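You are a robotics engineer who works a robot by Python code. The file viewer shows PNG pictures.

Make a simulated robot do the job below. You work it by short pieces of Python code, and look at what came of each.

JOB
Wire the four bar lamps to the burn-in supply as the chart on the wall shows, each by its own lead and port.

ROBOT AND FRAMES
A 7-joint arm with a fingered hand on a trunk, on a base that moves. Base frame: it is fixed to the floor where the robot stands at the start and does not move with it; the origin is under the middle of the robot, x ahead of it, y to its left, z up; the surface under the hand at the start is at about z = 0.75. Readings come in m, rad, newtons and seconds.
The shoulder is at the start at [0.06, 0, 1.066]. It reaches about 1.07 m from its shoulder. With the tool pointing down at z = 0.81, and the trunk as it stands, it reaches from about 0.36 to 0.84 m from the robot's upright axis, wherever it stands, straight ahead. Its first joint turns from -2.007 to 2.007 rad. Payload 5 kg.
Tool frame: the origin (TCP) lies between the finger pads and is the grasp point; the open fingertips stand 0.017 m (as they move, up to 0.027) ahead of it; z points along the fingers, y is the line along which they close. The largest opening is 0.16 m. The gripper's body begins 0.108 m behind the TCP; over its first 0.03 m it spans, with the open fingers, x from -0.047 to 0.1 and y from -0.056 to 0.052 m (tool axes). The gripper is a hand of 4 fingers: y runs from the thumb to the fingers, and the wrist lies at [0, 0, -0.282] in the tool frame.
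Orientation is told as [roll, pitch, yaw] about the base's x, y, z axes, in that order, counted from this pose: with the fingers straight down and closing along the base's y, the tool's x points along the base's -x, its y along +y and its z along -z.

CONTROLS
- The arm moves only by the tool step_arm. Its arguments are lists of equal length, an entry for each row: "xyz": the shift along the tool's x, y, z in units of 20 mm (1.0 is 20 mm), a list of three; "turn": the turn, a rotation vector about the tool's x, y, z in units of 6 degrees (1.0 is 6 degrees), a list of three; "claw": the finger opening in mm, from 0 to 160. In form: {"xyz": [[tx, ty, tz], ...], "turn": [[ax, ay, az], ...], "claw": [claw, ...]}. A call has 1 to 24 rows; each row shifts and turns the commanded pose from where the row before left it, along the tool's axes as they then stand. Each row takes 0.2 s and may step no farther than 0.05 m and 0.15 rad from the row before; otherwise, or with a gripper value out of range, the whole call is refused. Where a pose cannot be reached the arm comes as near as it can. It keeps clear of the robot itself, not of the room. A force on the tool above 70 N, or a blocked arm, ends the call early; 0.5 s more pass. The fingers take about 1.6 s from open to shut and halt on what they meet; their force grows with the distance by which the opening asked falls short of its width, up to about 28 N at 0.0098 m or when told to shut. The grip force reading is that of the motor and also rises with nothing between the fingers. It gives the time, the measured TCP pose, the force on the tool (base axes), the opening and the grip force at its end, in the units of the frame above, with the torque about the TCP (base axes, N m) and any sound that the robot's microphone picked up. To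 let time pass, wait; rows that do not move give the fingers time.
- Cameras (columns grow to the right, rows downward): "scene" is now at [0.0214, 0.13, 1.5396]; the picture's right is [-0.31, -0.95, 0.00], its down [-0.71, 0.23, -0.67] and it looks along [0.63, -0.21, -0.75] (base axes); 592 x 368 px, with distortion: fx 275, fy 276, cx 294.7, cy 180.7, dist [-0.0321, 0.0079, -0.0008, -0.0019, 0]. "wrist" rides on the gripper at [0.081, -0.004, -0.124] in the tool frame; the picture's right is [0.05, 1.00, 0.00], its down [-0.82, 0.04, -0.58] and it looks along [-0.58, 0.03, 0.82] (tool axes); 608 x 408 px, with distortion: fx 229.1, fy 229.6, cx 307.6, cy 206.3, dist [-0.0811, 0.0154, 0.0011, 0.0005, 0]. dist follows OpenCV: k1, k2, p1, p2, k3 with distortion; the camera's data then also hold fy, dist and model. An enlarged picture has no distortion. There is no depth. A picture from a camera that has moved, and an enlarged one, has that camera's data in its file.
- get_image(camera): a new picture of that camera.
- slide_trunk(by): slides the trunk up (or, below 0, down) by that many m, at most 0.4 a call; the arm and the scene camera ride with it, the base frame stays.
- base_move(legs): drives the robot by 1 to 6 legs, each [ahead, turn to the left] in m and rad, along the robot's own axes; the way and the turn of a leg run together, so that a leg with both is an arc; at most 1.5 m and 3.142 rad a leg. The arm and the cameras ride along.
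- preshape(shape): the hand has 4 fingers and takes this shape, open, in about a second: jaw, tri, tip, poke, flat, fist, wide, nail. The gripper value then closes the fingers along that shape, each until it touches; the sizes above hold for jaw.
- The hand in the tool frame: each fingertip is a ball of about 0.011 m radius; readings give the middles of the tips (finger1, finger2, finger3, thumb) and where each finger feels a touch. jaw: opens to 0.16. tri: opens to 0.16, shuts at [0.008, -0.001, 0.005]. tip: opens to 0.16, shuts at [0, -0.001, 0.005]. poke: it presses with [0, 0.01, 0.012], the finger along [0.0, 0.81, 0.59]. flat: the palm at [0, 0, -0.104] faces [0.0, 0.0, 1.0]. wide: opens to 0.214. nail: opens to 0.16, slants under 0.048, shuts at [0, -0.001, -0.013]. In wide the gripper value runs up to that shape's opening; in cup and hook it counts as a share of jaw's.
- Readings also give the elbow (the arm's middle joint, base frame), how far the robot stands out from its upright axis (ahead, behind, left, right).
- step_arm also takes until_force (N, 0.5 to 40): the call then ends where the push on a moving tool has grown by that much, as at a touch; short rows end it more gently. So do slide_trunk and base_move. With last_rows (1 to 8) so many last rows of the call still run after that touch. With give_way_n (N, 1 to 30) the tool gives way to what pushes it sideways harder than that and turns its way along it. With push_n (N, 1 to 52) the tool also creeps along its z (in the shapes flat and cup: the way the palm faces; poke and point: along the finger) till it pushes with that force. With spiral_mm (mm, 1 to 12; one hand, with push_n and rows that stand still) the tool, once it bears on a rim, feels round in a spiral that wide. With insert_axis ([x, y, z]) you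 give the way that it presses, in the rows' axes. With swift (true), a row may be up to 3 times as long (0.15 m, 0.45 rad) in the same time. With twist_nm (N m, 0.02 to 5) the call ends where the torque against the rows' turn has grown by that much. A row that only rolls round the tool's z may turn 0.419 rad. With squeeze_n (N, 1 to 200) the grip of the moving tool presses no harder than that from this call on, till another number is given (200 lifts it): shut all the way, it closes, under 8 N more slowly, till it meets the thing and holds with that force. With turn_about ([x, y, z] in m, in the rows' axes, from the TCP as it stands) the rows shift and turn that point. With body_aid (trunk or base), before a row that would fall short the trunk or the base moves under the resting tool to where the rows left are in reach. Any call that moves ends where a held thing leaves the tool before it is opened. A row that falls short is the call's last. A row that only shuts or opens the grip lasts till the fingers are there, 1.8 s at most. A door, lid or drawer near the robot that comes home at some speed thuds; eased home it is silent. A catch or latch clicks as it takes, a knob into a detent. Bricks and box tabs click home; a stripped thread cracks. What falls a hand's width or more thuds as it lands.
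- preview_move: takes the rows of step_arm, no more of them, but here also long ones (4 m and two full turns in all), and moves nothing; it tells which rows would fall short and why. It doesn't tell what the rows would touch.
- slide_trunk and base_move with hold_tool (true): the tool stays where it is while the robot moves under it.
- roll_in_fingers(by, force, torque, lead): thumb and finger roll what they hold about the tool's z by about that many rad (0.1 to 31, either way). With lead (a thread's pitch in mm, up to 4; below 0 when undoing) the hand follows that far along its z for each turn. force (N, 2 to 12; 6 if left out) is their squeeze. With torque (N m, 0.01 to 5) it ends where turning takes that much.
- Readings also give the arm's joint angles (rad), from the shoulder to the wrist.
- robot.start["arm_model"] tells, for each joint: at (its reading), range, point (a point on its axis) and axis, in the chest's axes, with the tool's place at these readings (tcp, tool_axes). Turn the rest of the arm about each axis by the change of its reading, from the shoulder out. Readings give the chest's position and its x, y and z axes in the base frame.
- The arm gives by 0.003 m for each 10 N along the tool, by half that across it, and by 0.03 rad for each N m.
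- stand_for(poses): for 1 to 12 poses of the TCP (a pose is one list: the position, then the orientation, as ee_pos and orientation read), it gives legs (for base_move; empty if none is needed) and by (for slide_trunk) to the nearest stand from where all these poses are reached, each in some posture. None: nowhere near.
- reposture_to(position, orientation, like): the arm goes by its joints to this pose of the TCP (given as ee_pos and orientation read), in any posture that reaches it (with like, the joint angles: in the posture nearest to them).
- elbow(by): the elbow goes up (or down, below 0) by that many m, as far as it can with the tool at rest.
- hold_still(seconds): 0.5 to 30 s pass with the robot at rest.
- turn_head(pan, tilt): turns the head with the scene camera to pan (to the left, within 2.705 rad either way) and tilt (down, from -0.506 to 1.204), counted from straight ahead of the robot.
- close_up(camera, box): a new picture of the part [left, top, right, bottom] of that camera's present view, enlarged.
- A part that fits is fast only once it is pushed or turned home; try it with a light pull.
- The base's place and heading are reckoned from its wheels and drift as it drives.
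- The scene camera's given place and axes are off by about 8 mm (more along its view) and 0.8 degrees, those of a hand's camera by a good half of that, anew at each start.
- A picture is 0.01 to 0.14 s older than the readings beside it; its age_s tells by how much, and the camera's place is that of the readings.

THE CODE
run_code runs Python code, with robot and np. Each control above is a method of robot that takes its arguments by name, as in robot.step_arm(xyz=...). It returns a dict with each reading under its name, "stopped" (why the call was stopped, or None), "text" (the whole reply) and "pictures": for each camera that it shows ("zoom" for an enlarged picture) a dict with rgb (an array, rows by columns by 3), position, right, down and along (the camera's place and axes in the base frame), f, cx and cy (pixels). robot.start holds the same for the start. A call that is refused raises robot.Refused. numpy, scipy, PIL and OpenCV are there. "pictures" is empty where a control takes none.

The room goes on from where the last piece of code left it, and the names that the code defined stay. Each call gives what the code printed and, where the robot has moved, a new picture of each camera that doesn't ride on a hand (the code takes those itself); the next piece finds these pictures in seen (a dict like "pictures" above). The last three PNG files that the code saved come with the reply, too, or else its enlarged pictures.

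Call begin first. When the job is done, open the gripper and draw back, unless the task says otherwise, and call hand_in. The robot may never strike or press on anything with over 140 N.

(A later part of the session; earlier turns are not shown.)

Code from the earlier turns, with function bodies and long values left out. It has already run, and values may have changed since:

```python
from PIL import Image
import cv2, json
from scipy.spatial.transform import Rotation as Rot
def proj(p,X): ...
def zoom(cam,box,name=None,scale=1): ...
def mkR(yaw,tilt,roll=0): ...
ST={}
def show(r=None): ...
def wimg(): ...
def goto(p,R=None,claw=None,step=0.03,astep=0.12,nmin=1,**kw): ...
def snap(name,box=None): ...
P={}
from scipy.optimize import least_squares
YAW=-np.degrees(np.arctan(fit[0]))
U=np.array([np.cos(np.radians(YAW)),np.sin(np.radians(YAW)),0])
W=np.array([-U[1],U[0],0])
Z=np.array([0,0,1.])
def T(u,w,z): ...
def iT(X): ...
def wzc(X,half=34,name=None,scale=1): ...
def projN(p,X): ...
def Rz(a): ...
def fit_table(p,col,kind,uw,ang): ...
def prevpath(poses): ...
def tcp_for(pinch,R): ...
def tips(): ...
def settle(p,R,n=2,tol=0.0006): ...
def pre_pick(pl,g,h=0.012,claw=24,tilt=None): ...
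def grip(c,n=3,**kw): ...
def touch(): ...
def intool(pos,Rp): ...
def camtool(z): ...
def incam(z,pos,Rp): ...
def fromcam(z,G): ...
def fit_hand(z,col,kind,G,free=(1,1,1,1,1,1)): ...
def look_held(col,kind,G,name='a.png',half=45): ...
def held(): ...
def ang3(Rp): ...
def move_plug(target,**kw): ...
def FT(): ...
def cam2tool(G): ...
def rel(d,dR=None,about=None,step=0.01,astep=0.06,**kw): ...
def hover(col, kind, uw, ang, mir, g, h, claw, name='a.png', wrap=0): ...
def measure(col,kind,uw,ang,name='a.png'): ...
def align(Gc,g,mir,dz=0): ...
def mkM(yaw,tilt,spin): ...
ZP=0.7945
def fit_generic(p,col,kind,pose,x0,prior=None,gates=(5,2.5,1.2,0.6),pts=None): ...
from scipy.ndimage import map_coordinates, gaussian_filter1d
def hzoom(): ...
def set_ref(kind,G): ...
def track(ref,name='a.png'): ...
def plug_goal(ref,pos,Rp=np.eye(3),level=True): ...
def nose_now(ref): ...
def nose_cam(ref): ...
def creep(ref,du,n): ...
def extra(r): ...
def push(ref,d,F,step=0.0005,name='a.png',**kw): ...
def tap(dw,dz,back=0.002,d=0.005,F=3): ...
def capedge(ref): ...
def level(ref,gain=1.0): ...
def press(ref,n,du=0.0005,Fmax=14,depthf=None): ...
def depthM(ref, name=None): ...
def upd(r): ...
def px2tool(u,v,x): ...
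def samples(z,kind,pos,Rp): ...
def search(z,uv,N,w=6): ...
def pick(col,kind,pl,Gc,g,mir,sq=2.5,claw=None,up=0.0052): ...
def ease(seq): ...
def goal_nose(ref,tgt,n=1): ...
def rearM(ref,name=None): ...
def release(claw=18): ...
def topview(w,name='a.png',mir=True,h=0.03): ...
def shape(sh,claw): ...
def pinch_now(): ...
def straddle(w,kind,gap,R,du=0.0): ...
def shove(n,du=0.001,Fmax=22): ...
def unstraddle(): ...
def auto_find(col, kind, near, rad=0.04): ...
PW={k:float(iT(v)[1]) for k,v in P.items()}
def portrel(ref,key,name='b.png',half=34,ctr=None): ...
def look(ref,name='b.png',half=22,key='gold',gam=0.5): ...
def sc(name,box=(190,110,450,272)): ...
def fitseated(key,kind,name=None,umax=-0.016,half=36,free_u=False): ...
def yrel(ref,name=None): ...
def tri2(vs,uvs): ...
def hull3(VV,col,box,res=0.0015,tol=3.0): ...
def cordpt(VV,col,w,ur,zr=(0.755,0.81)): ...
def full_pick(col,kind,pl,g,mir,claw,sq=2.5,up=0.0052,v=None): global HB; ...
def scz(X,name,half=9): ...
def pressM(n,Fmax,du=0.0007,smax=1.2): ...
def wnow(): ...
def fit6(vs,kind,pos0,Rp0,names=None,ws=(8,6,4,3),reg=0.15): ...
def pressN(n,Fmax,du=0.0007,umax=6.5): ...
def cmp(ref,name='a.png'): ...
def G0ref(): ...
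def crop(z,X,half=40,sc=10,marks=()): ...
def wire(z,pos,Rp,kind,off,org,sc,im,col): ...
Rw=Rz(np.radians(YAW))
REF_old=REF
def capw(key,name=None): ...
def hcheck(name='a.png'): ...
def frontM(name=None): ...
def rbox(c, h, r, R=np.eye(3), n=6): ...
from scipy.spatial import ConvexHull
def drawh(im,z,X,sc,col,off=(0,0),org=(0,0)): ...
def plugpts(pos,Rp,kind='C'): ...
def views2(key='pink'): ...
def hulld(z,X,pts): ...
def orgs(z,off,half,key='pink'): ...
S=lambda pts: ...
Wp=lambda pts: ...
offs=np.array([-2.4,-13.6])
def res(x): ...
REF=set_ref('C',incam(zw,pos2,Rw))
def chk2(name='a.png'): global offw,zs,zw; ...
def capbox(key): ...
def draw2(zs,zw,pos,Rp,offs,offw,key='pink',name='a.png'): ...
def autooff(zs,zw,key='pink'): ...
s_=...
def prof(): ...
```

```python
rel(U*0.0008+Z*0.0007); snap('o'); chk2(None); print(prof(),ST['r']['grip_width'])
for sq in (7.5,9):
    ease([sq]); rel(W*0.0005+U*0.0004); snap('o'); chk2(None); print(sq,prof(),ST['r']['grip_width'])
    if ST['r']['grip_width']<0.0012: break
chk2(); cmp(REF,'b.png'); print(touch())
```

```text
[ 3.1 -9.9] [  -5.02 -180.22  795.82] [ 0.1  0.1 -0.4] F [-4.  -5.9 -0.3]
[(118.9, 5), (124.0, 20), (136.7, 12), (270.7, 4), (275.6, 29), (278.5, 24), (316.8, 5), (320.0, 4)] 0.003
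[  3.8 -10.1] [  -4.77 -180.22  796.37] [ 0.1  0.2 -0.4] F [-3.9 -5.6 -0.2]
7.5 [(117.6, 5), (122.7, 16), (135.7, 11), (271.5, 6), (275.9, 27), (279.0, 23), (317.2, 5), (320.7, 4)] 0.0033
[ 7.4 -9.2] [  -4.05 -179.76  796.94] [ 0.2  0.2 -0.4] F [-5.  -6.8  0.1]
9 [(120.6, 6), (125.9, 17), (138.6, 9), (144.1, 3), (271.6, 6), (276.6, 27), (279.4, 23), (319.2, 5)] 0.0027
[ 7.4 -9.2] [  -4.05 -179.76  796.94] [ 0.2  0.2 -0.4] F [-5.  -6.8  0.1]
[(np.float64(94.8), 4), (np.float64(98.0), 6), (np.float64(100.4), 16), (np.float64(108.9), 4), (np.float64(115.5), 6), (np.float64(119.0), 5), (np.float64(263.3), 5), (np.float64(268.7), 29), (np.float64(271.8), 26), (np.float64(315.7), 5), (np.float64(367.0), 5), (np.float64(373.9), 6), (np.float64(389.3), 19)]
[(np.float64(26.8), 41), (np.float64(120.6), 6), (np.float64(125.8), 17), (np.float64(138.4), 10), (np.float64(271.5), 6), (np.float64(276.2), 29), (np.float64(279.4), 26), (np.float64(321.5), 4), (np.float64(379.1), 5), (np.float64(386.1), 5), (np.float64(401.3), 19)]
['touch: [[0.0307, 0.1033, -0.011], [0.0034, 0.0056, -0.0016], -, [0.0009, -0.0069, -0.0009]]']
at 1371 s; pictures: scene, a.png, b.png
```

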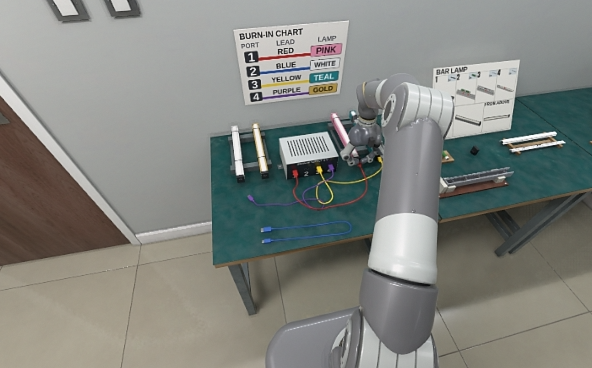

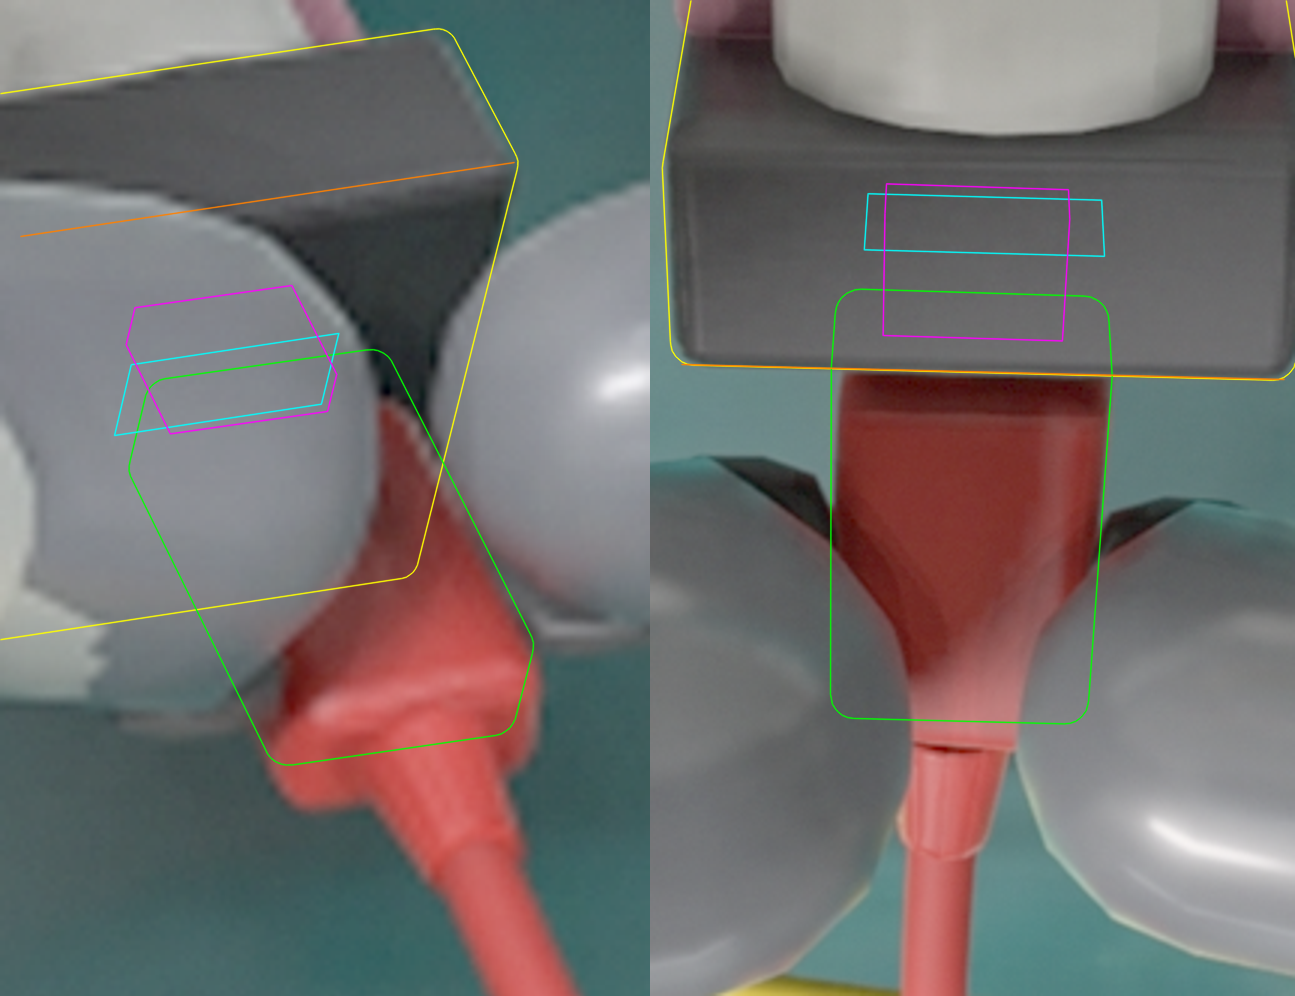

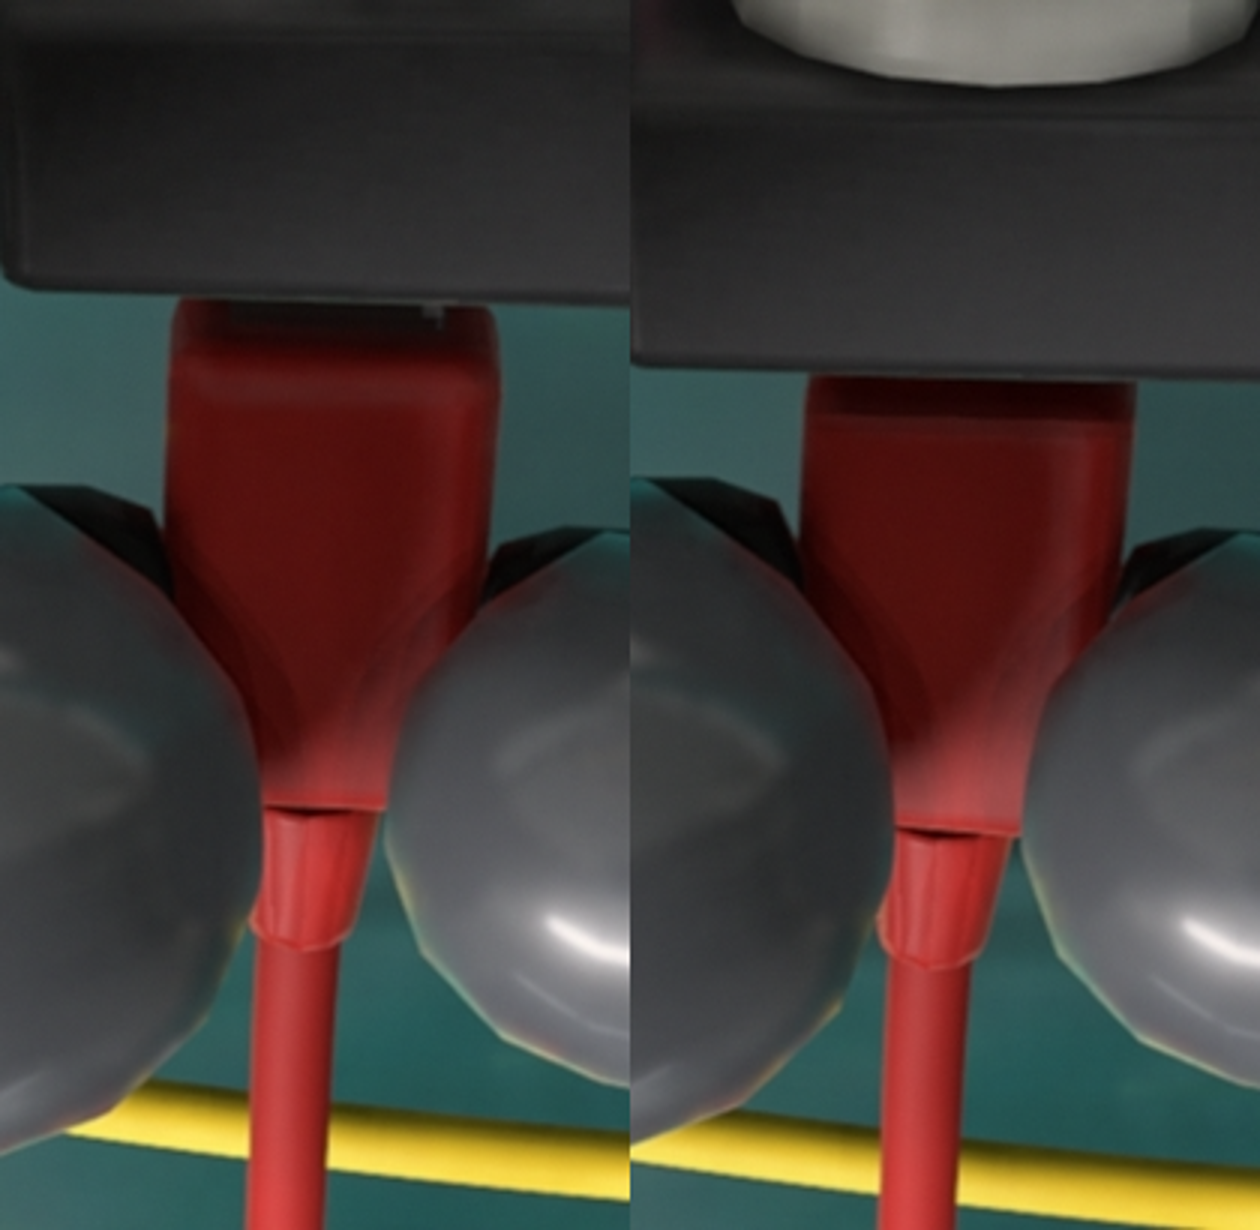

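```python
rel(-U*0.003-W*0.001); ease([6]); rel(-U*0.001-W*0.0015); ease([4,3]); rel(-U*0.002-W*0.005,step=0.002); snap('o'); print(FT(),ST['r']['grip_width'],touch())
rel(-U*0.03-W*0.002,step=0.005,until_force=3); snap('o'); print(FT(),ST['r']['grip_width'],touch())
REFx=dict(REF_old); REFx['x']=np.array([-2.,0,0,0,-5,0]); track(REFx,None); cmp(REF_old,'b.png')
s=robot.get_image(camera='scene')['pictures']['scene']; ims=[]
for key,off in (('gold',np.array([14.2,-5.6])),('pink',offs)):
    u,v=proj(s,P[key]); z=zoom('scene',[u-12,v-7.5,u+12,v+7.5]); c=projN(z,P[key][None])[0]+off; org=(int(c[0]-65),int(c[1]-80))
    im=np.array(Image.fromarray((255*(z['rgb']/255.)**0.5).astype(np.uint8)).crop((org[0],org[1],org[0]+130,org[1]+150)).resize((650,750),Image.BICUBIC))
    drawh(im,z,capbox(key),5,(255,255,0),off,org)
    drawh(im,z,np.array([P[key]+W*a*0.00415+Z*b*0.0013 for a in(-1,1) for b in (-1,1)]),5,(0,255,0),off,org); ims.append(im)
Image.fromarray(np.concatenate(ims,1)).save('a.png')
```

```text
[ 0.2 -0.7  0.3] 0.0028 ['touch: [[0.0305, 0.0995, -0.0112], [0.0021, 0.0052, -0.0013], -, [0.0023, -0.008, -0.0012]]']
[-0.4 -0.1 -0.1] 0.0028 ['touch: [-, [0.0024, 0.0048, -0.0009], -, [0.0026, -0.0085, -0.0012]]']
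slip [-4.66 -0.22 -4.25 -1.13  2.41 -0.96] n 143 mad px 0.23 | plug [-0.043  -0.1873  0.7929] [-1.5  6.2 -1.1]
[(np.float64(40.2), 16), (np.float64(45.9), 50), (np.float64(57.4), 9), (np.float64(73.3), 4), (np.float64(74.8), 4), (np.float64(97.5), 54), (np.float64(100.5), 14), (np.float64(106.3), 11), (np.float64(115.3), 12), (np.float64(119.1), 7), (np.float64(122.8), 6), (np.float64(127.3), 5), (np.float64(261.7), 21), (np.float64(266.7), 29), (np.float64(269.4), 21), (np.float64(315.8), 24)]
[(np.float64(57.7), 6), (np.float64(61.3), 11), (np.float64(115.9), 9), (np.float64(121.2), 7), (np.float64(271.7), 5), (np.float64(277.1), 29), (np.float64(280.2), 24), (np.float64(324.8), 4)]
at 1378 s; pictures: scene, b.png, a.png
```

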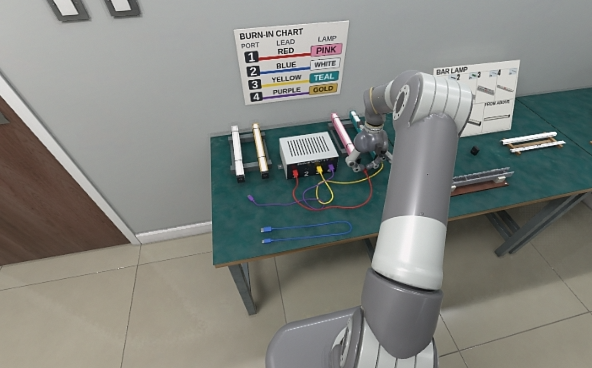

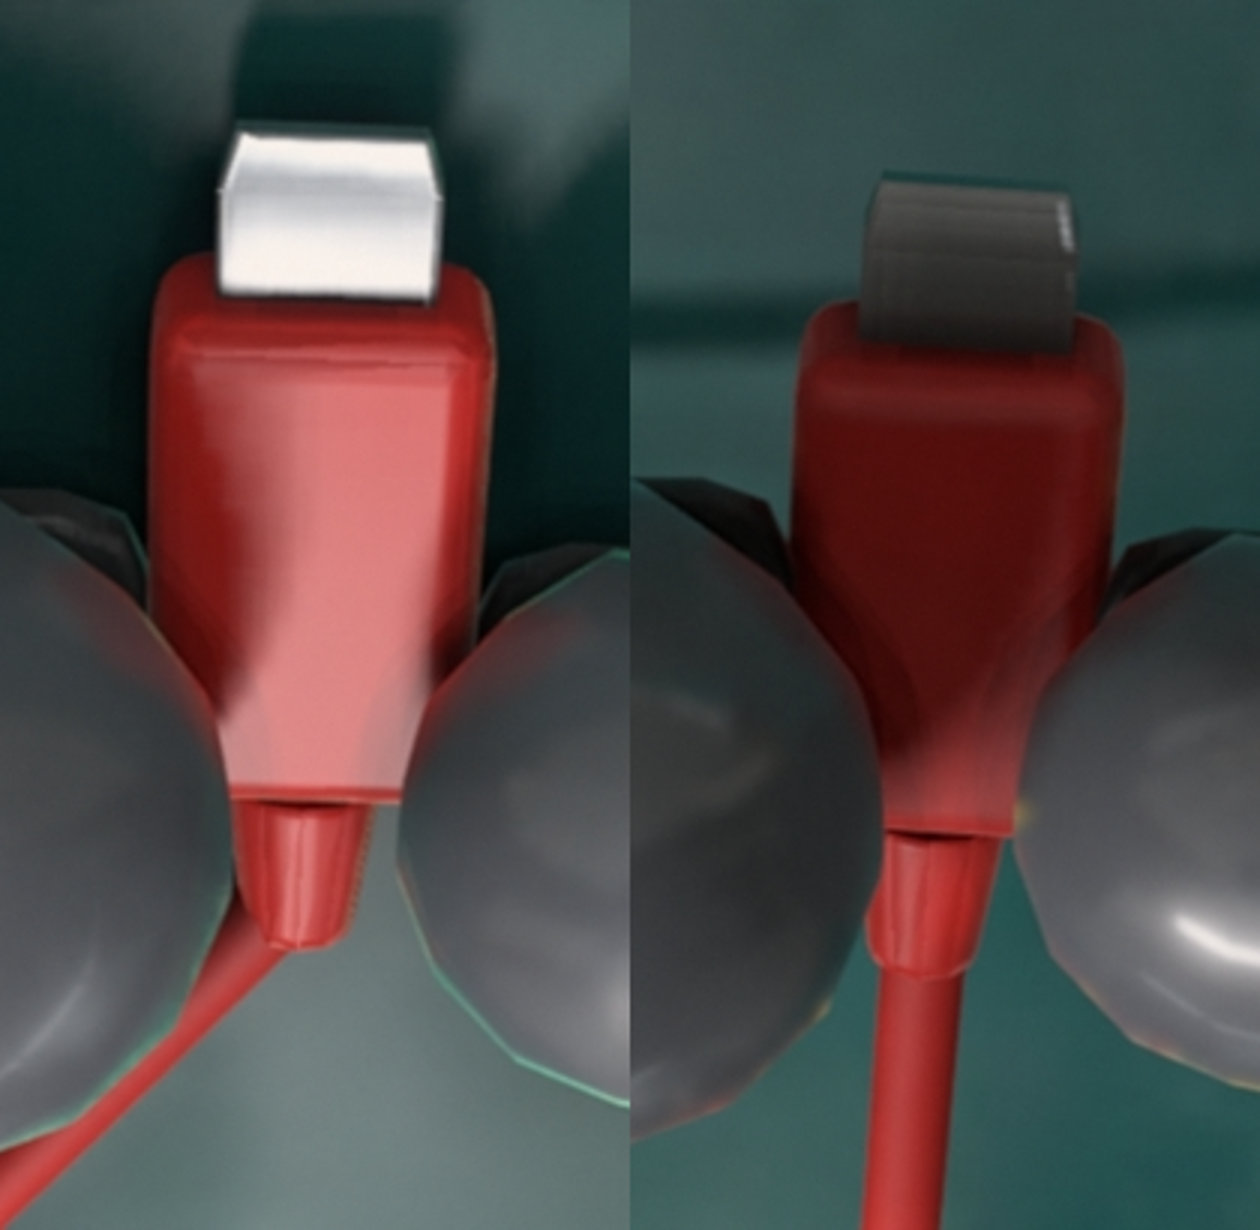

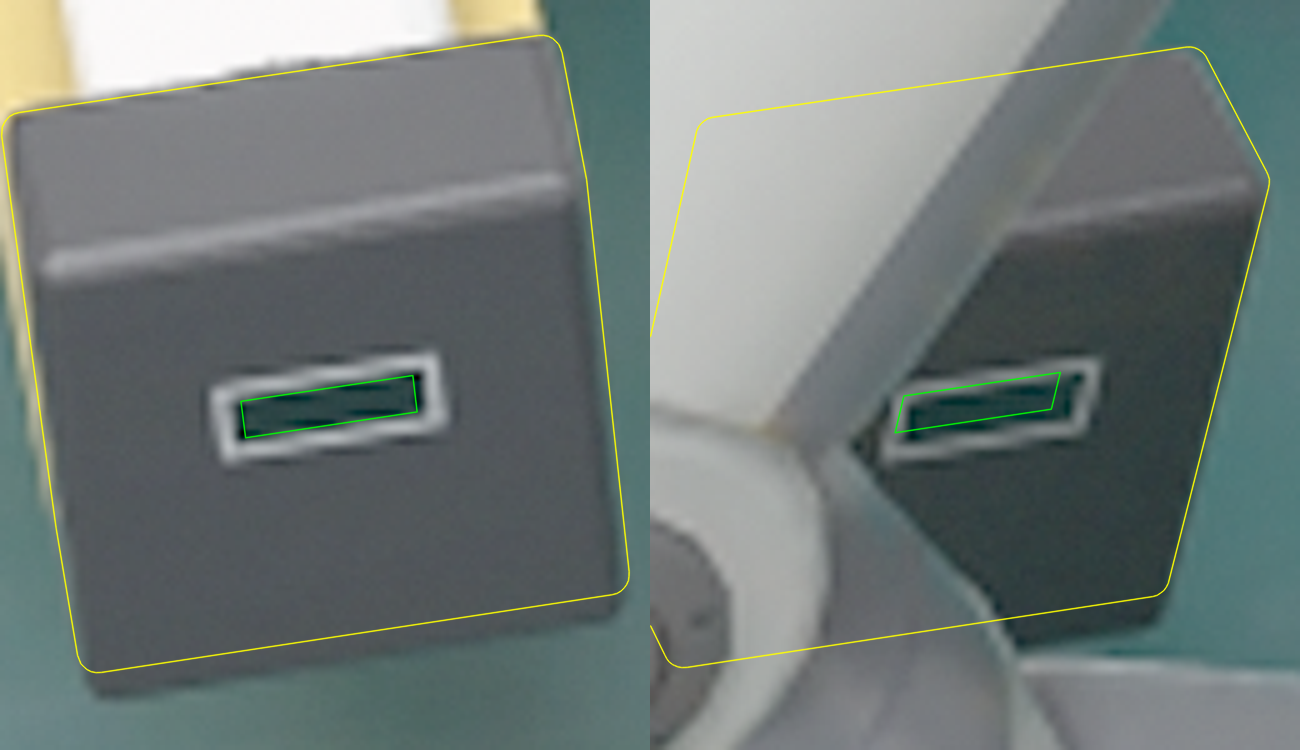

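```python
Rm=mkR(YAW+180,0)
goto(T(-0.10,-0.205,0.797),Rm,step=0.01,until_force=4); goto(T(-0.145,-0.215,0.765),Rm,step=0.008,until_force=4); snap('o'); print(FT(),ST['r']['grip_width'])
r=rel(-Z*0.013,step=0.002,until_force=2); snap('o'); print(iT(ST['p']),FT(),touch())
grip(18,4); snap('o'); r=rel(Z*0.03,step=0.006); snap('o')
pl,Gc=measure('red','C',np.array([-0.131,-0.214]),0,'a.png')
z=wimg(); Image.fromarray(z['rgb']).resize((1216,816),Image.BICUBIC).save('b.png')
```

```text
[ 0.   0.1 -0.1] 0.0028
STOP stopped in row 6: the force on the tool changed by as much as was asked; the commanded pose now lies on the row's line, as far along as the tool got
[-0.14499197 -0.21322568  0.7552    ] [ 0.5 -0.1  0.3] ['touch: [-, [0.0005, 0.0052, -0.0017], -, [0.0016, -0.0084, -0.0012]]']
red C front at [-0.132  -0.2147  0.7532] ang -8.7 n 362 rms 0.18
at 1390 s; pictures: scene, a.png, b.png
```

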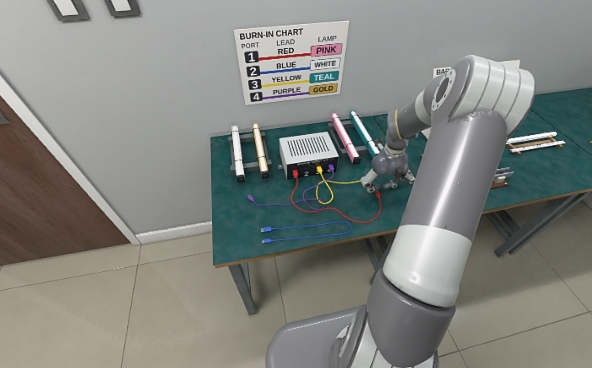

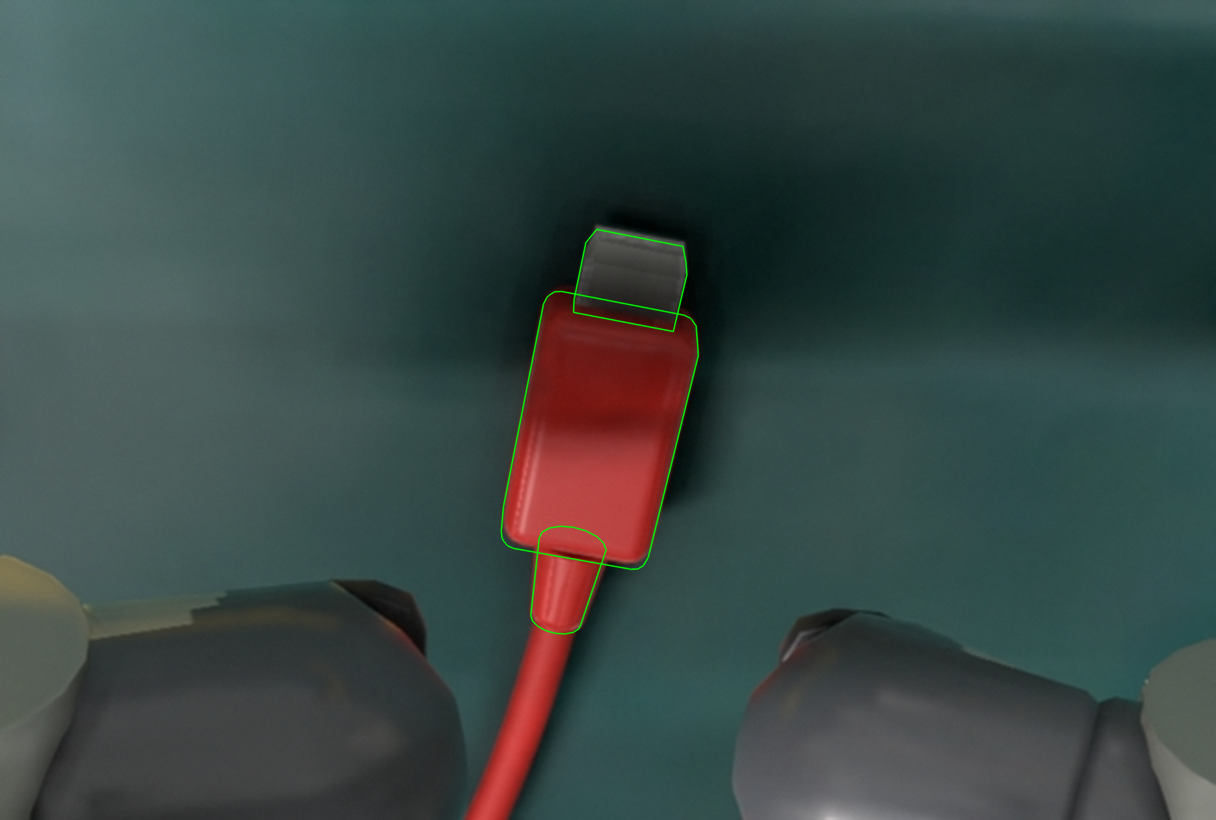

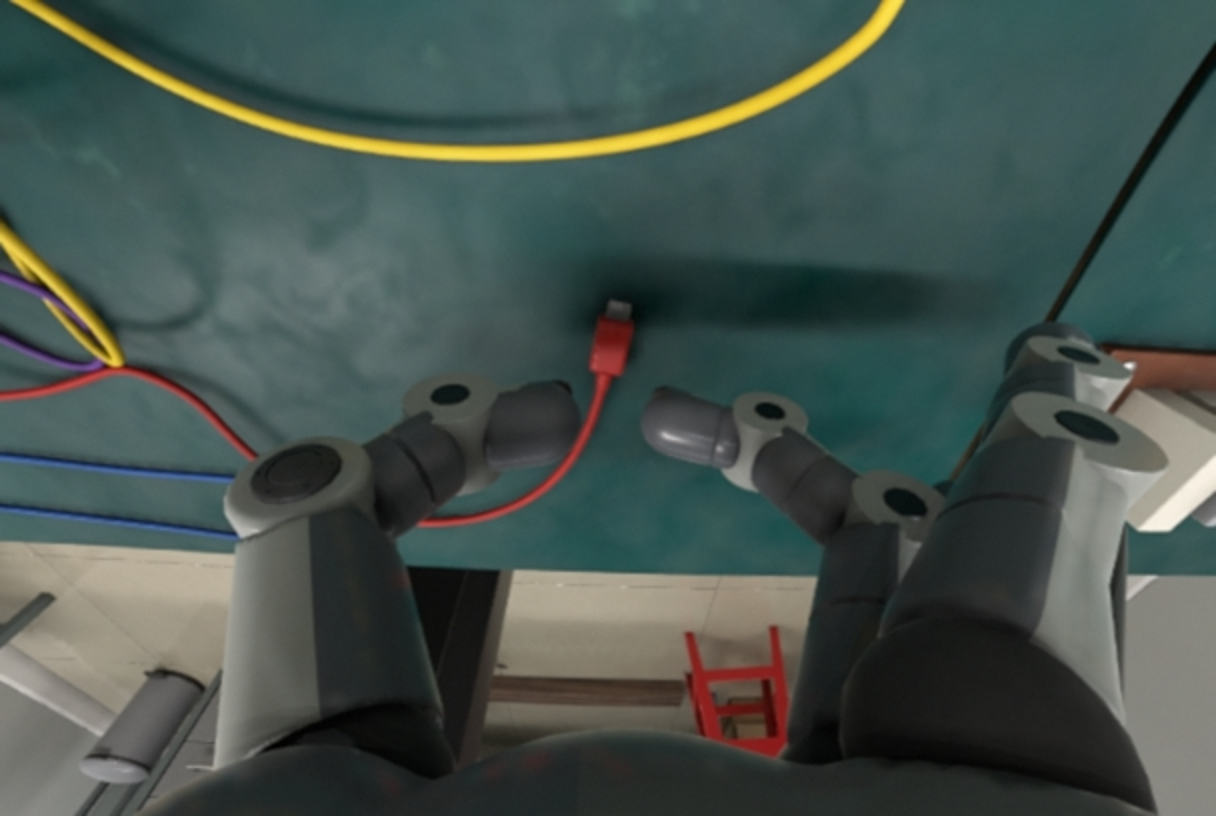

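```python
Rl=mkR(YAW-180,-35); print(Rl[:,2]@U)
goto(T(-0.145,-0.2,0.815),step=0.01); goto(T(-0.095,PW['pink']-0.004,0.815),Rl,step=0.012,until_force=4); snap('o')
z=wzc(P['pink'],30); print(iT(z['position']))
im=np.array(Image.fromarray((255*(z['rgb']/255.)**0.5).astype(np.uint8)).resize((1216,820),Image.BICUBIC))
drawh(im,z,capbox('pink'),2,(255,255,0)); drawh(im,z,np.array([P['pink']+W*a*0.00415+Z*b*0.0013 for a in(-1,1) for b in (-1,1)]),2,(0,255,0)); Image.fromarray(im).save('a.png')
zp=z
s=robot.get_image(camera='scene')['pictures']['scene']; u,v=proj(s,P['pink']); z=zoom('scene',[u-12,v-7.5,u+12,v+7.5]); c=projN(z,P['pink'][None])[0]+offs; org=(int(c[0]-85),int(c[1]-80))
im=np.array(Image.fromarray((255*(z['rgb']/255.)**0.5).astype(np.uint8)).crop((org[0],org[1],org[0]+170,org[1]+150)).resize((850,750),Image.BICUBIC))
drawh(im,z,capbox('pink'),5,(255,255,0),offs,org); drawh(im,z,np.array([P['pink']+W*a*0.00415+Z*b*0.0013 for a in(-1,1) for b in (-1,1)]),5,(0,255,0),offs,org); Image.fromarray(im).save('b.png')
```

```text
0.573576436351046
[-0.09857594 -0.18470539  0.9654598 ]
at 1394 s; pictures: scene, a.png, b.png
```

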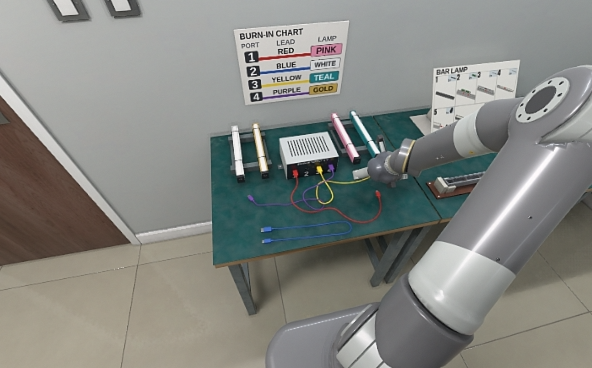

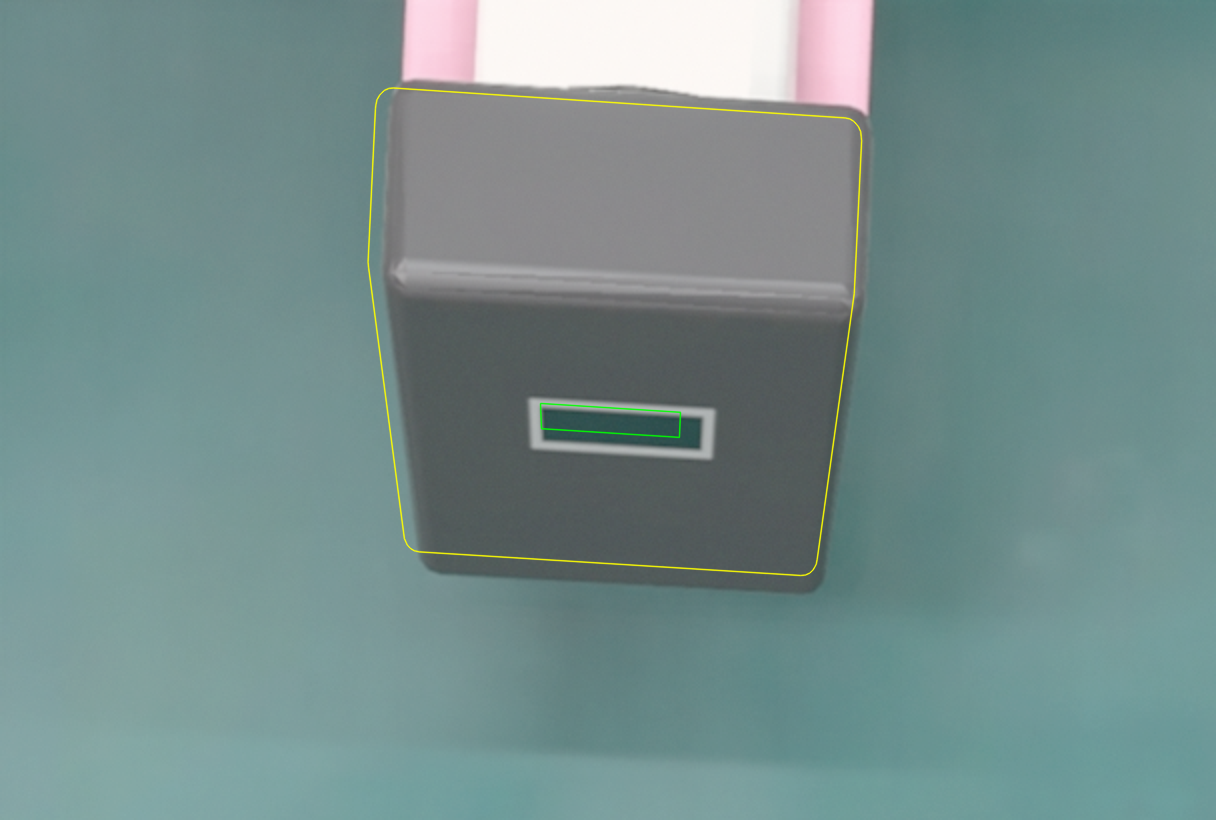

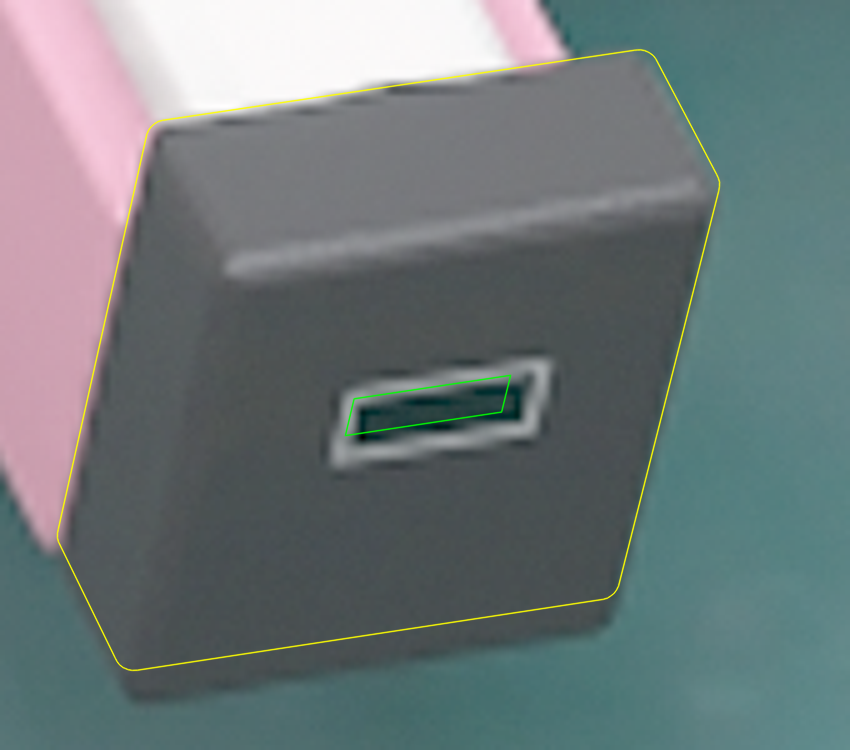

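```python
zsc=z; orgS=np.array(org)
Sx=lambda pts:(np.array(pts,float)+.5)/5-.5+orgS
Wx=lambda pts:(np.array(pts,float)+.5)/2-.5
def silh(z,off,init,name=None,w=5):
    # sub-pixel silhouette points near the model outline
    uv=projN(z,init)+off; h=ConvexHull(uv); V_=uv[h.vertices]; out=[]; g=cv2.cvtColor((255*(z['rgb']/255.)**0.5).astype(np.uint8),cv2.COLOR_RGB2LAB).astype(float)
    for a,b in zip(V_,np.roll(V_,-1,0)):
        L=np.linalg.norm(b-a)
        if L<15: continue
        n=np.array([(b-a)[1],-(b-a)[0]])/L
        if (a-V_.mean(0))@n<0: n=-n
        for f in np.linspace(.15,.85,6):
            q=a+(b-a)*f; t=np.arange(-w,w,0.1); pr=np.stack([map_coordinates(g[...,c],[q[1]+t*n[1],q[0]+t*n[0]],order=1) for c in range(3)],1)
            gr=np.linalg.norm(gaussian_filter1d(pr,5,axis=0,order=1)*[1,2,2],axis=1); out.append(q+n*t[gr.argmax()])
    return np.array(out)
init=rbox(P['pink']+U*0.0055-Z*0.003,[0.0055,0.0133,0.016],0.001,Rw)
pS=silh(zsc,offs+[0,1],init); pW=silh(zp,np.array([5.5,1.]),init,w=7)
rimS=Sx([(345,390),(549,361),(537,432),(334,464)]).mean(0); rimW=Wx([(529,398),(716,409),(713,459),(531,448)]).mean(0)
hiS=Sx([(465,228)])[0]; hiW=Wx([(625,286)])[0]
def res(x):
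    hw,top,bot,L,p,r=x[:6]/1000; B=rbox(P['pink']+U*L/2+Z*(top-bot)/2,[L/2,hw,(top+bot)/2],r,Rw); oS,oW=x[6:8],x[8:10]
    pr=(P['pink']-U*p)[None]; e=(P['pink']+U*0.3*r+Z*(top-0.3*r))[None]
    return np.r_[hulld(zsc,B,pS-oS),hulld(zp,B,pW-oW),3*(projN(zsc,pr)[0]+oS-rimS),3*(projN(zp,pr)[0]+oW-rimW),(projN(zsc,e)[0]+oS-hiS)[1],(projN(zp,e)[0]+oW-hiW)[1],(x[5]-1.2)*2]
o=least_squares(res,[13.3,13,19,11,0,1.2,-2,-13,5,1],loss='soft_l1',f_scale=0.5); print('hw,top,bot,L,p,r,offs,offw',o.x.round(2)); print(o.fun.round(1))
```

```text
hw,top,bot,L,p,r,offs,offw [ 13.51  12.64  20.08  12.22   0.25   2.39  -0.06 -12.76   5.58   2.08]
[-0.1 -0.3  0.1  0.5  0.6 -0.2 -1.5 -1.4 -0.8 -0.9 -0.9 -0.5 -0.1  0.1
  0.5  0.1  0.1 -0.9 -0.5 -0.5 -0.  -0.3 -0.2  0.3 -0.1 -0.1 -0.2 -0.4
 -0.1  0.4 -0.7 -0.1 -0.2  0.2 -0.1  0.6 -0.1 -0.6 -0.2  1.8 -0.2  0.2
  0.7 -0.2  0.5  0.  -1.4 -1.1 -0.1 -0.2  0.2  0.1  0.6  0.8  0.7  0.7
 -0.1  0.7  0.3  0.4 -0.1 -0.5 -0.  -0.5  0.6 -0.4 -0.5 -0.7  2.   2.2
  0.2  0.4 -0.2  0.5 -1.9 -0.1  0.3  0.8  2.4]
at 1394 s; pictures: none, as the robot has not moved
```

```python
offs=np.array([-0.06,-12.76])
def capbox(key): return rbox(P[key]+U*0.0061+Z*(0.01264-0.02008)/2,[0.0061,0.0135,0.01636],0.0022,Rw)
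def autooff(zs,zw,key='pink'):
    g=zw['rgb'].astype(float).sum(2); B=capbox(key); uvB=projN(zw,B); dy=[]
    ws=np.arange(-0.018,0.018,0.00005); X=P[key]+U*0.005+Z*0.0105+np.outer(ws,W); uv=projN(zw,X); gr=gaussian_filter1d(map_coordinates(g,[uv[:,1],uv[:,0]],order=1),3,order=1); n=len(ws)//2
    dx=(uv[gr[:n].argmin(),0]+uv[n+gr[n:].argmax(),0])/2-uv[n,0]
    for w_ in (0.0105,-0.0105):
        a=np.linspace(0,np.pi/2,40); X=P[key]+W*w_+np.outer(0.0022*(1-np.cos(a)),U)+np.outer(0.01044+0.0022*np.sin(a),Z); q=projN(zw,X); q=q[q[:,1].argmax()]
        t=np.arange(-22,22,0.1); gr=gaussian_filter1d(map_coordinates(g,[q[1]+t,q[0]+dx+0*t],order=1),6,order=1); dy.append(t[gr.argmax()])
    return np.array([dx,np.mean(dy)])
goto(T(-0.145,-0.21,0.815),mkR(YAW-180-8.7,0),step=0.012)
pl,Gc=hover('red','C',np.array([-0.132,-0.2147]),-8.7,True,0.0165,0.025,18)
REF=full_pick('red','C',pl,0.0165,True,18,sq=2.2,up=0.0045)
```

```text
red C front at [-0.1312 -0.2151  0.7532] ang -8.6 n 391 rms 0.16
red C front at [-0.1327 -0.2138  0.7532] ang -8.8 n 392 rms 0.15
align mm [-2.6 -2.1 21.1] dyaw -0.2
red C front at [-0.1314 -0.2151  0.7532] ang -8.2 n 409 rms 0.2
align mm [ 0.8 -0.8 10.4] dyaw 0.5
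STOP stopped in row 17: the force on the tool changed by as much as was asked; the commanded pose now lies on the row's line, as far along as the tool got
t 1404.6 p [0.6176, -0.3468, 0.7484] o [ -0.2  -0.2 165.8] F [-0.5, 0.3, 0.6] T [0.0, 0.01, 0.01] w 0.0186 gf 0.0 stop stopped in row 17: the force on the tool changed by as much as was asked; the commanded pose now lies on the row's line, as far along as the tool got
['touch: [-, [0.0005, 0.0194, -0.0027], -, -]']
t 1407.7 p [0.6182, -0.3473, 0.7533] o [-1.000e-01 -3.000e-01  1.658e+02] F [0.6, 0.7, 1.5] T [-0.08, 0.01, 0.01] w 0.0059 gf 1.9 stop None
[[0.0311, 0.1145, -0.0067], [-0.0007, 0.0135, -0.0117], [-0.0306, 0.1149, -0.0079], [0.0001, -0.0158, -0.0134]] ['touch: [[0.0303, 0.1148, 0.0031], [0.0009, 0.0057, -0.0042], -, [0.0006, -0.0086, -0.002]]']
red C front at [-0.1333 -0.2142  0.7532] ang -8.4 n 351 rms 0.17
in tool [16.2 -1.1  0.1]
at 1408 s; pictures: scene, a.png
```

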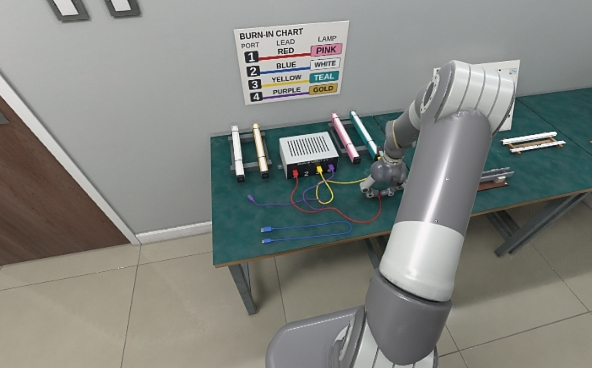

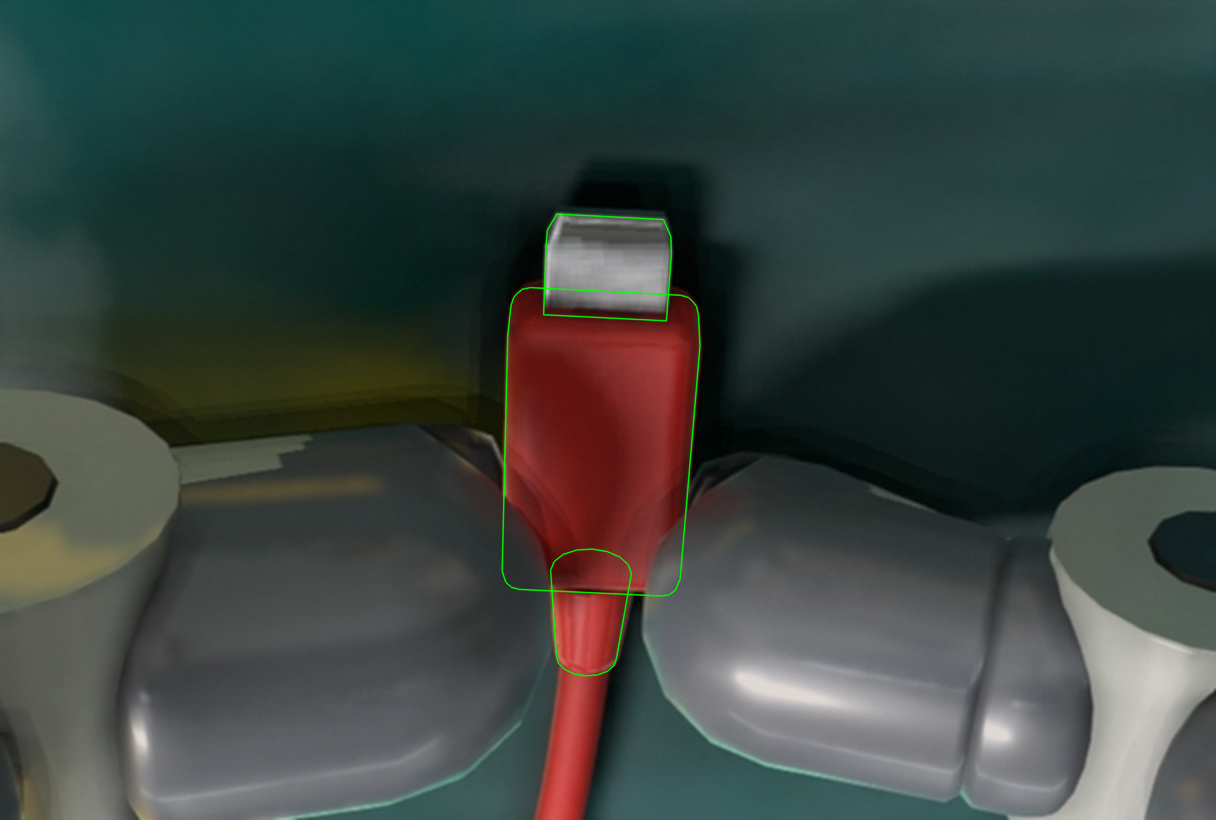

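```python
grip(16,3); 
ax=ST['R'][:,0]; Rr=Rot.from_rotvec(ax*np.radians(1.0)).as_matrix()
if (Rr@ST['R'][:,1])[2]<0: Rr=Rr.T
rel(Z*0.002,Rr); rel(-Z*0.003); snap('o'); print(iT(ST['p']))
r=grip(0,6,squeeze_n=2.2); show(); print(r['fingertips'],touch())
pl,Gc=measure('red','C',iT(pl[0]),pl[2],'a.png'); print('in tool',(cam2tool(Gc)[0]*1000).round(1)); REF=set_ref('C',Gc); print(prof())
```

```text
[-0.1487961  -0.21241417  0.752     ]
t 1412.6 p [0.6181, -0.3471, 0.7532] o [  0.9  -0.3 165.8] F [-0.1, -0.3, 2.1] T [-0.02, -0.01, 0.01] w 0.0054 gf 2.7 stop None
[[0.0299, 0.1146, -0.0068], [-0.0007, 0.0117, -0.0119], [-0.0298, 0.1167, -0.0079], [0.0002, -0.0174, -0.0143]] ['touch: [-, [0.0022, 0.0058, -0.004], -, [-0.0007, -0.0078, -0.0042]]']
red C front at [-0.1308 -0.2159  0.7532] ang -8.8 n 358 rms 0.18
in tool [16.6 -1.3 -0.5]
[(66.8, 19), (71.2, 25), (72.7, 23), (76.3, 28), (83.0, 3), (86.3, 12), (91.3, 5), (95.6, 5), (100.9, 4), (126.6, 27), (133.2, 10), (141.1, 7), (150.1, 4), (293.6, 24), (296.1, 22)]
at 1413 s; pictures: scene, a.png
```

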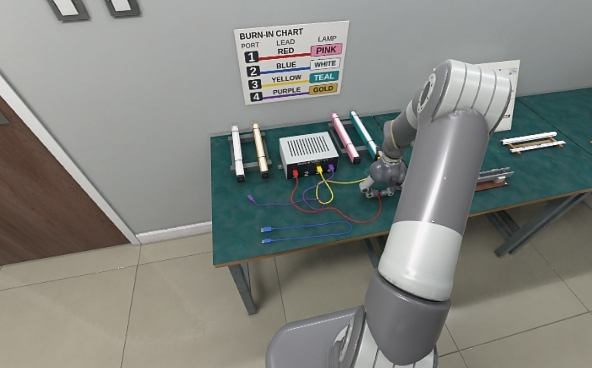

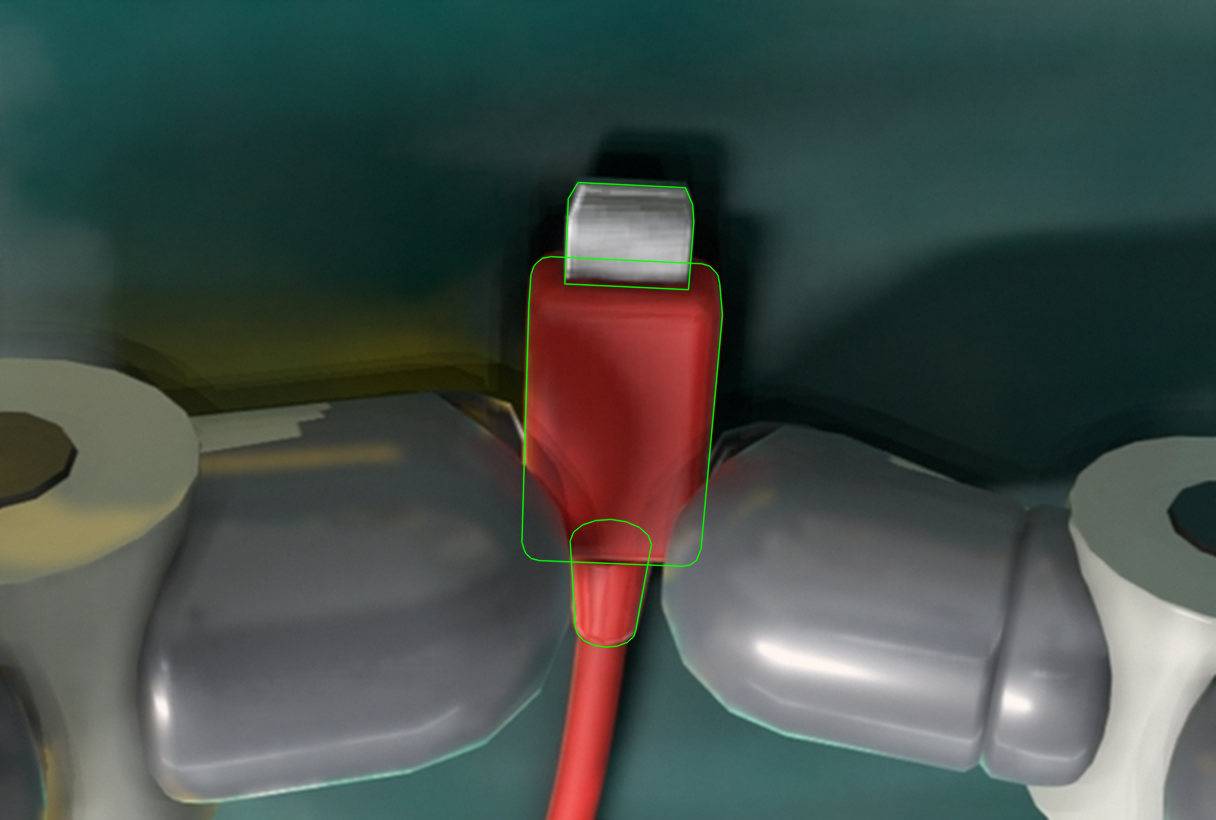

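```python
RG=G0ref()
rel(Z*0.012,step=0.003); snap('o'); track(REF,None); print(ST['r']['grip_width'],touch())
for (u,w,z,h) in [(-0.10,-0.2,0.797,-2),(-0.035,PW['pink']-0.006,ZP+0.001,0)]:
    p,R=plug_goal(RG,T(u,w,z),Rz(np.radians(h))); r=goto(p,R,step=0.01,until_force=4)
snap('o'); track(REF,None); print(ST['r']['grip_width'],ST['r']['fingertips'],touch())
p,R=plug_goal(RG,T(-0.0135,PW['pink']-0.005,ZP+0.001),np.eye(3)); r=goto(p,R,step=0.004,until_force=3); snap('o'); print(FT(),touch()); track(REF,None)
cmp(REF,'b.png'); chk2()
```

```text
slip [-0.13 -0.04 -1.02  0.94  1.51  0.32] n 134 mad px 0.02 | plug [-0.1313 -0.2148  0.7628] [ 1.   1.5 -8.4]
0.0048 ['touch: [-, [0.0012, 0.0048, -0.0028], -, [-0.0001, -0.0075, -0.0022]]']
slip [-0.85 -0.09 -2.11  0.91  2.04  0.37] n 134 mad px 0.23 | plug [-0.0375 -0.1862  0.7926] [0.8 2.  0.5]
0.0048 [[0.0299, 0.1146, -0.0068], [-0.0005, 0.0116, -0.0114], [-0.0298, 0.1167, -0.0079], [0.0002, -0.0174, -0.0143]] ['touch: [-, [0.0017, 0.0046, -0.0019], -, [0.0015, -0.0084, -0.0018]]']
[-0.1  0.3 -0.2] ['touch: [-, [0.0003, 0.0038, -0.0019], -, [0.001, -0.0085, -0.0023]]']
slip [-0.96 -0.1  -2.22  0.8   2.47  0.41] n 131 mad px 0.24 | plug [-0.0137 -0.1877  0.792 ] [0.7 2.4 0.4]
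[(np.float64(52.9), 4), (np.float64(66.5), 17), (np.float64(71.0), 24), (np.float64(72.6), 20), (np.float64(76.2), 24), (np.float64(83.0), 4), (np.float64(86.3), 12), (np.float64(91.7), 6), (np.float64(95.8), 4), (np.float64(101.1), 4), (np.float64(126.2), 26), (np.float64(133.2), 9), (np.float64(141.6), 6), (np.float64(150.1), 4), (np.float64(293.3), 25), (np.float64(296.2), 25), (np.float64(342.1), 11)]
[(np.float64(64.2), 10), (np.float64(69.0), 11), (np.float64(71.9), 13), (np.float64(79.8), 7), (np.float64(89.4), 4), (np.float64(95.7), 7), (np.float64(99.1), 5), (np.float64(122.8), 24), (np.float64(128.8), 13), (np.float64(136.5), 7), (np.float64(289.7), 21), (np.float64(292.4), 22), (np.float64(403.5), 6)]
[3.2 1.5] [ -13.55 -187.22  791.82] [0.7 2.4 0.4] F [-0.1  0.3 -0.2]
at 1423 s; pictures: scene, b.png, a.png
```

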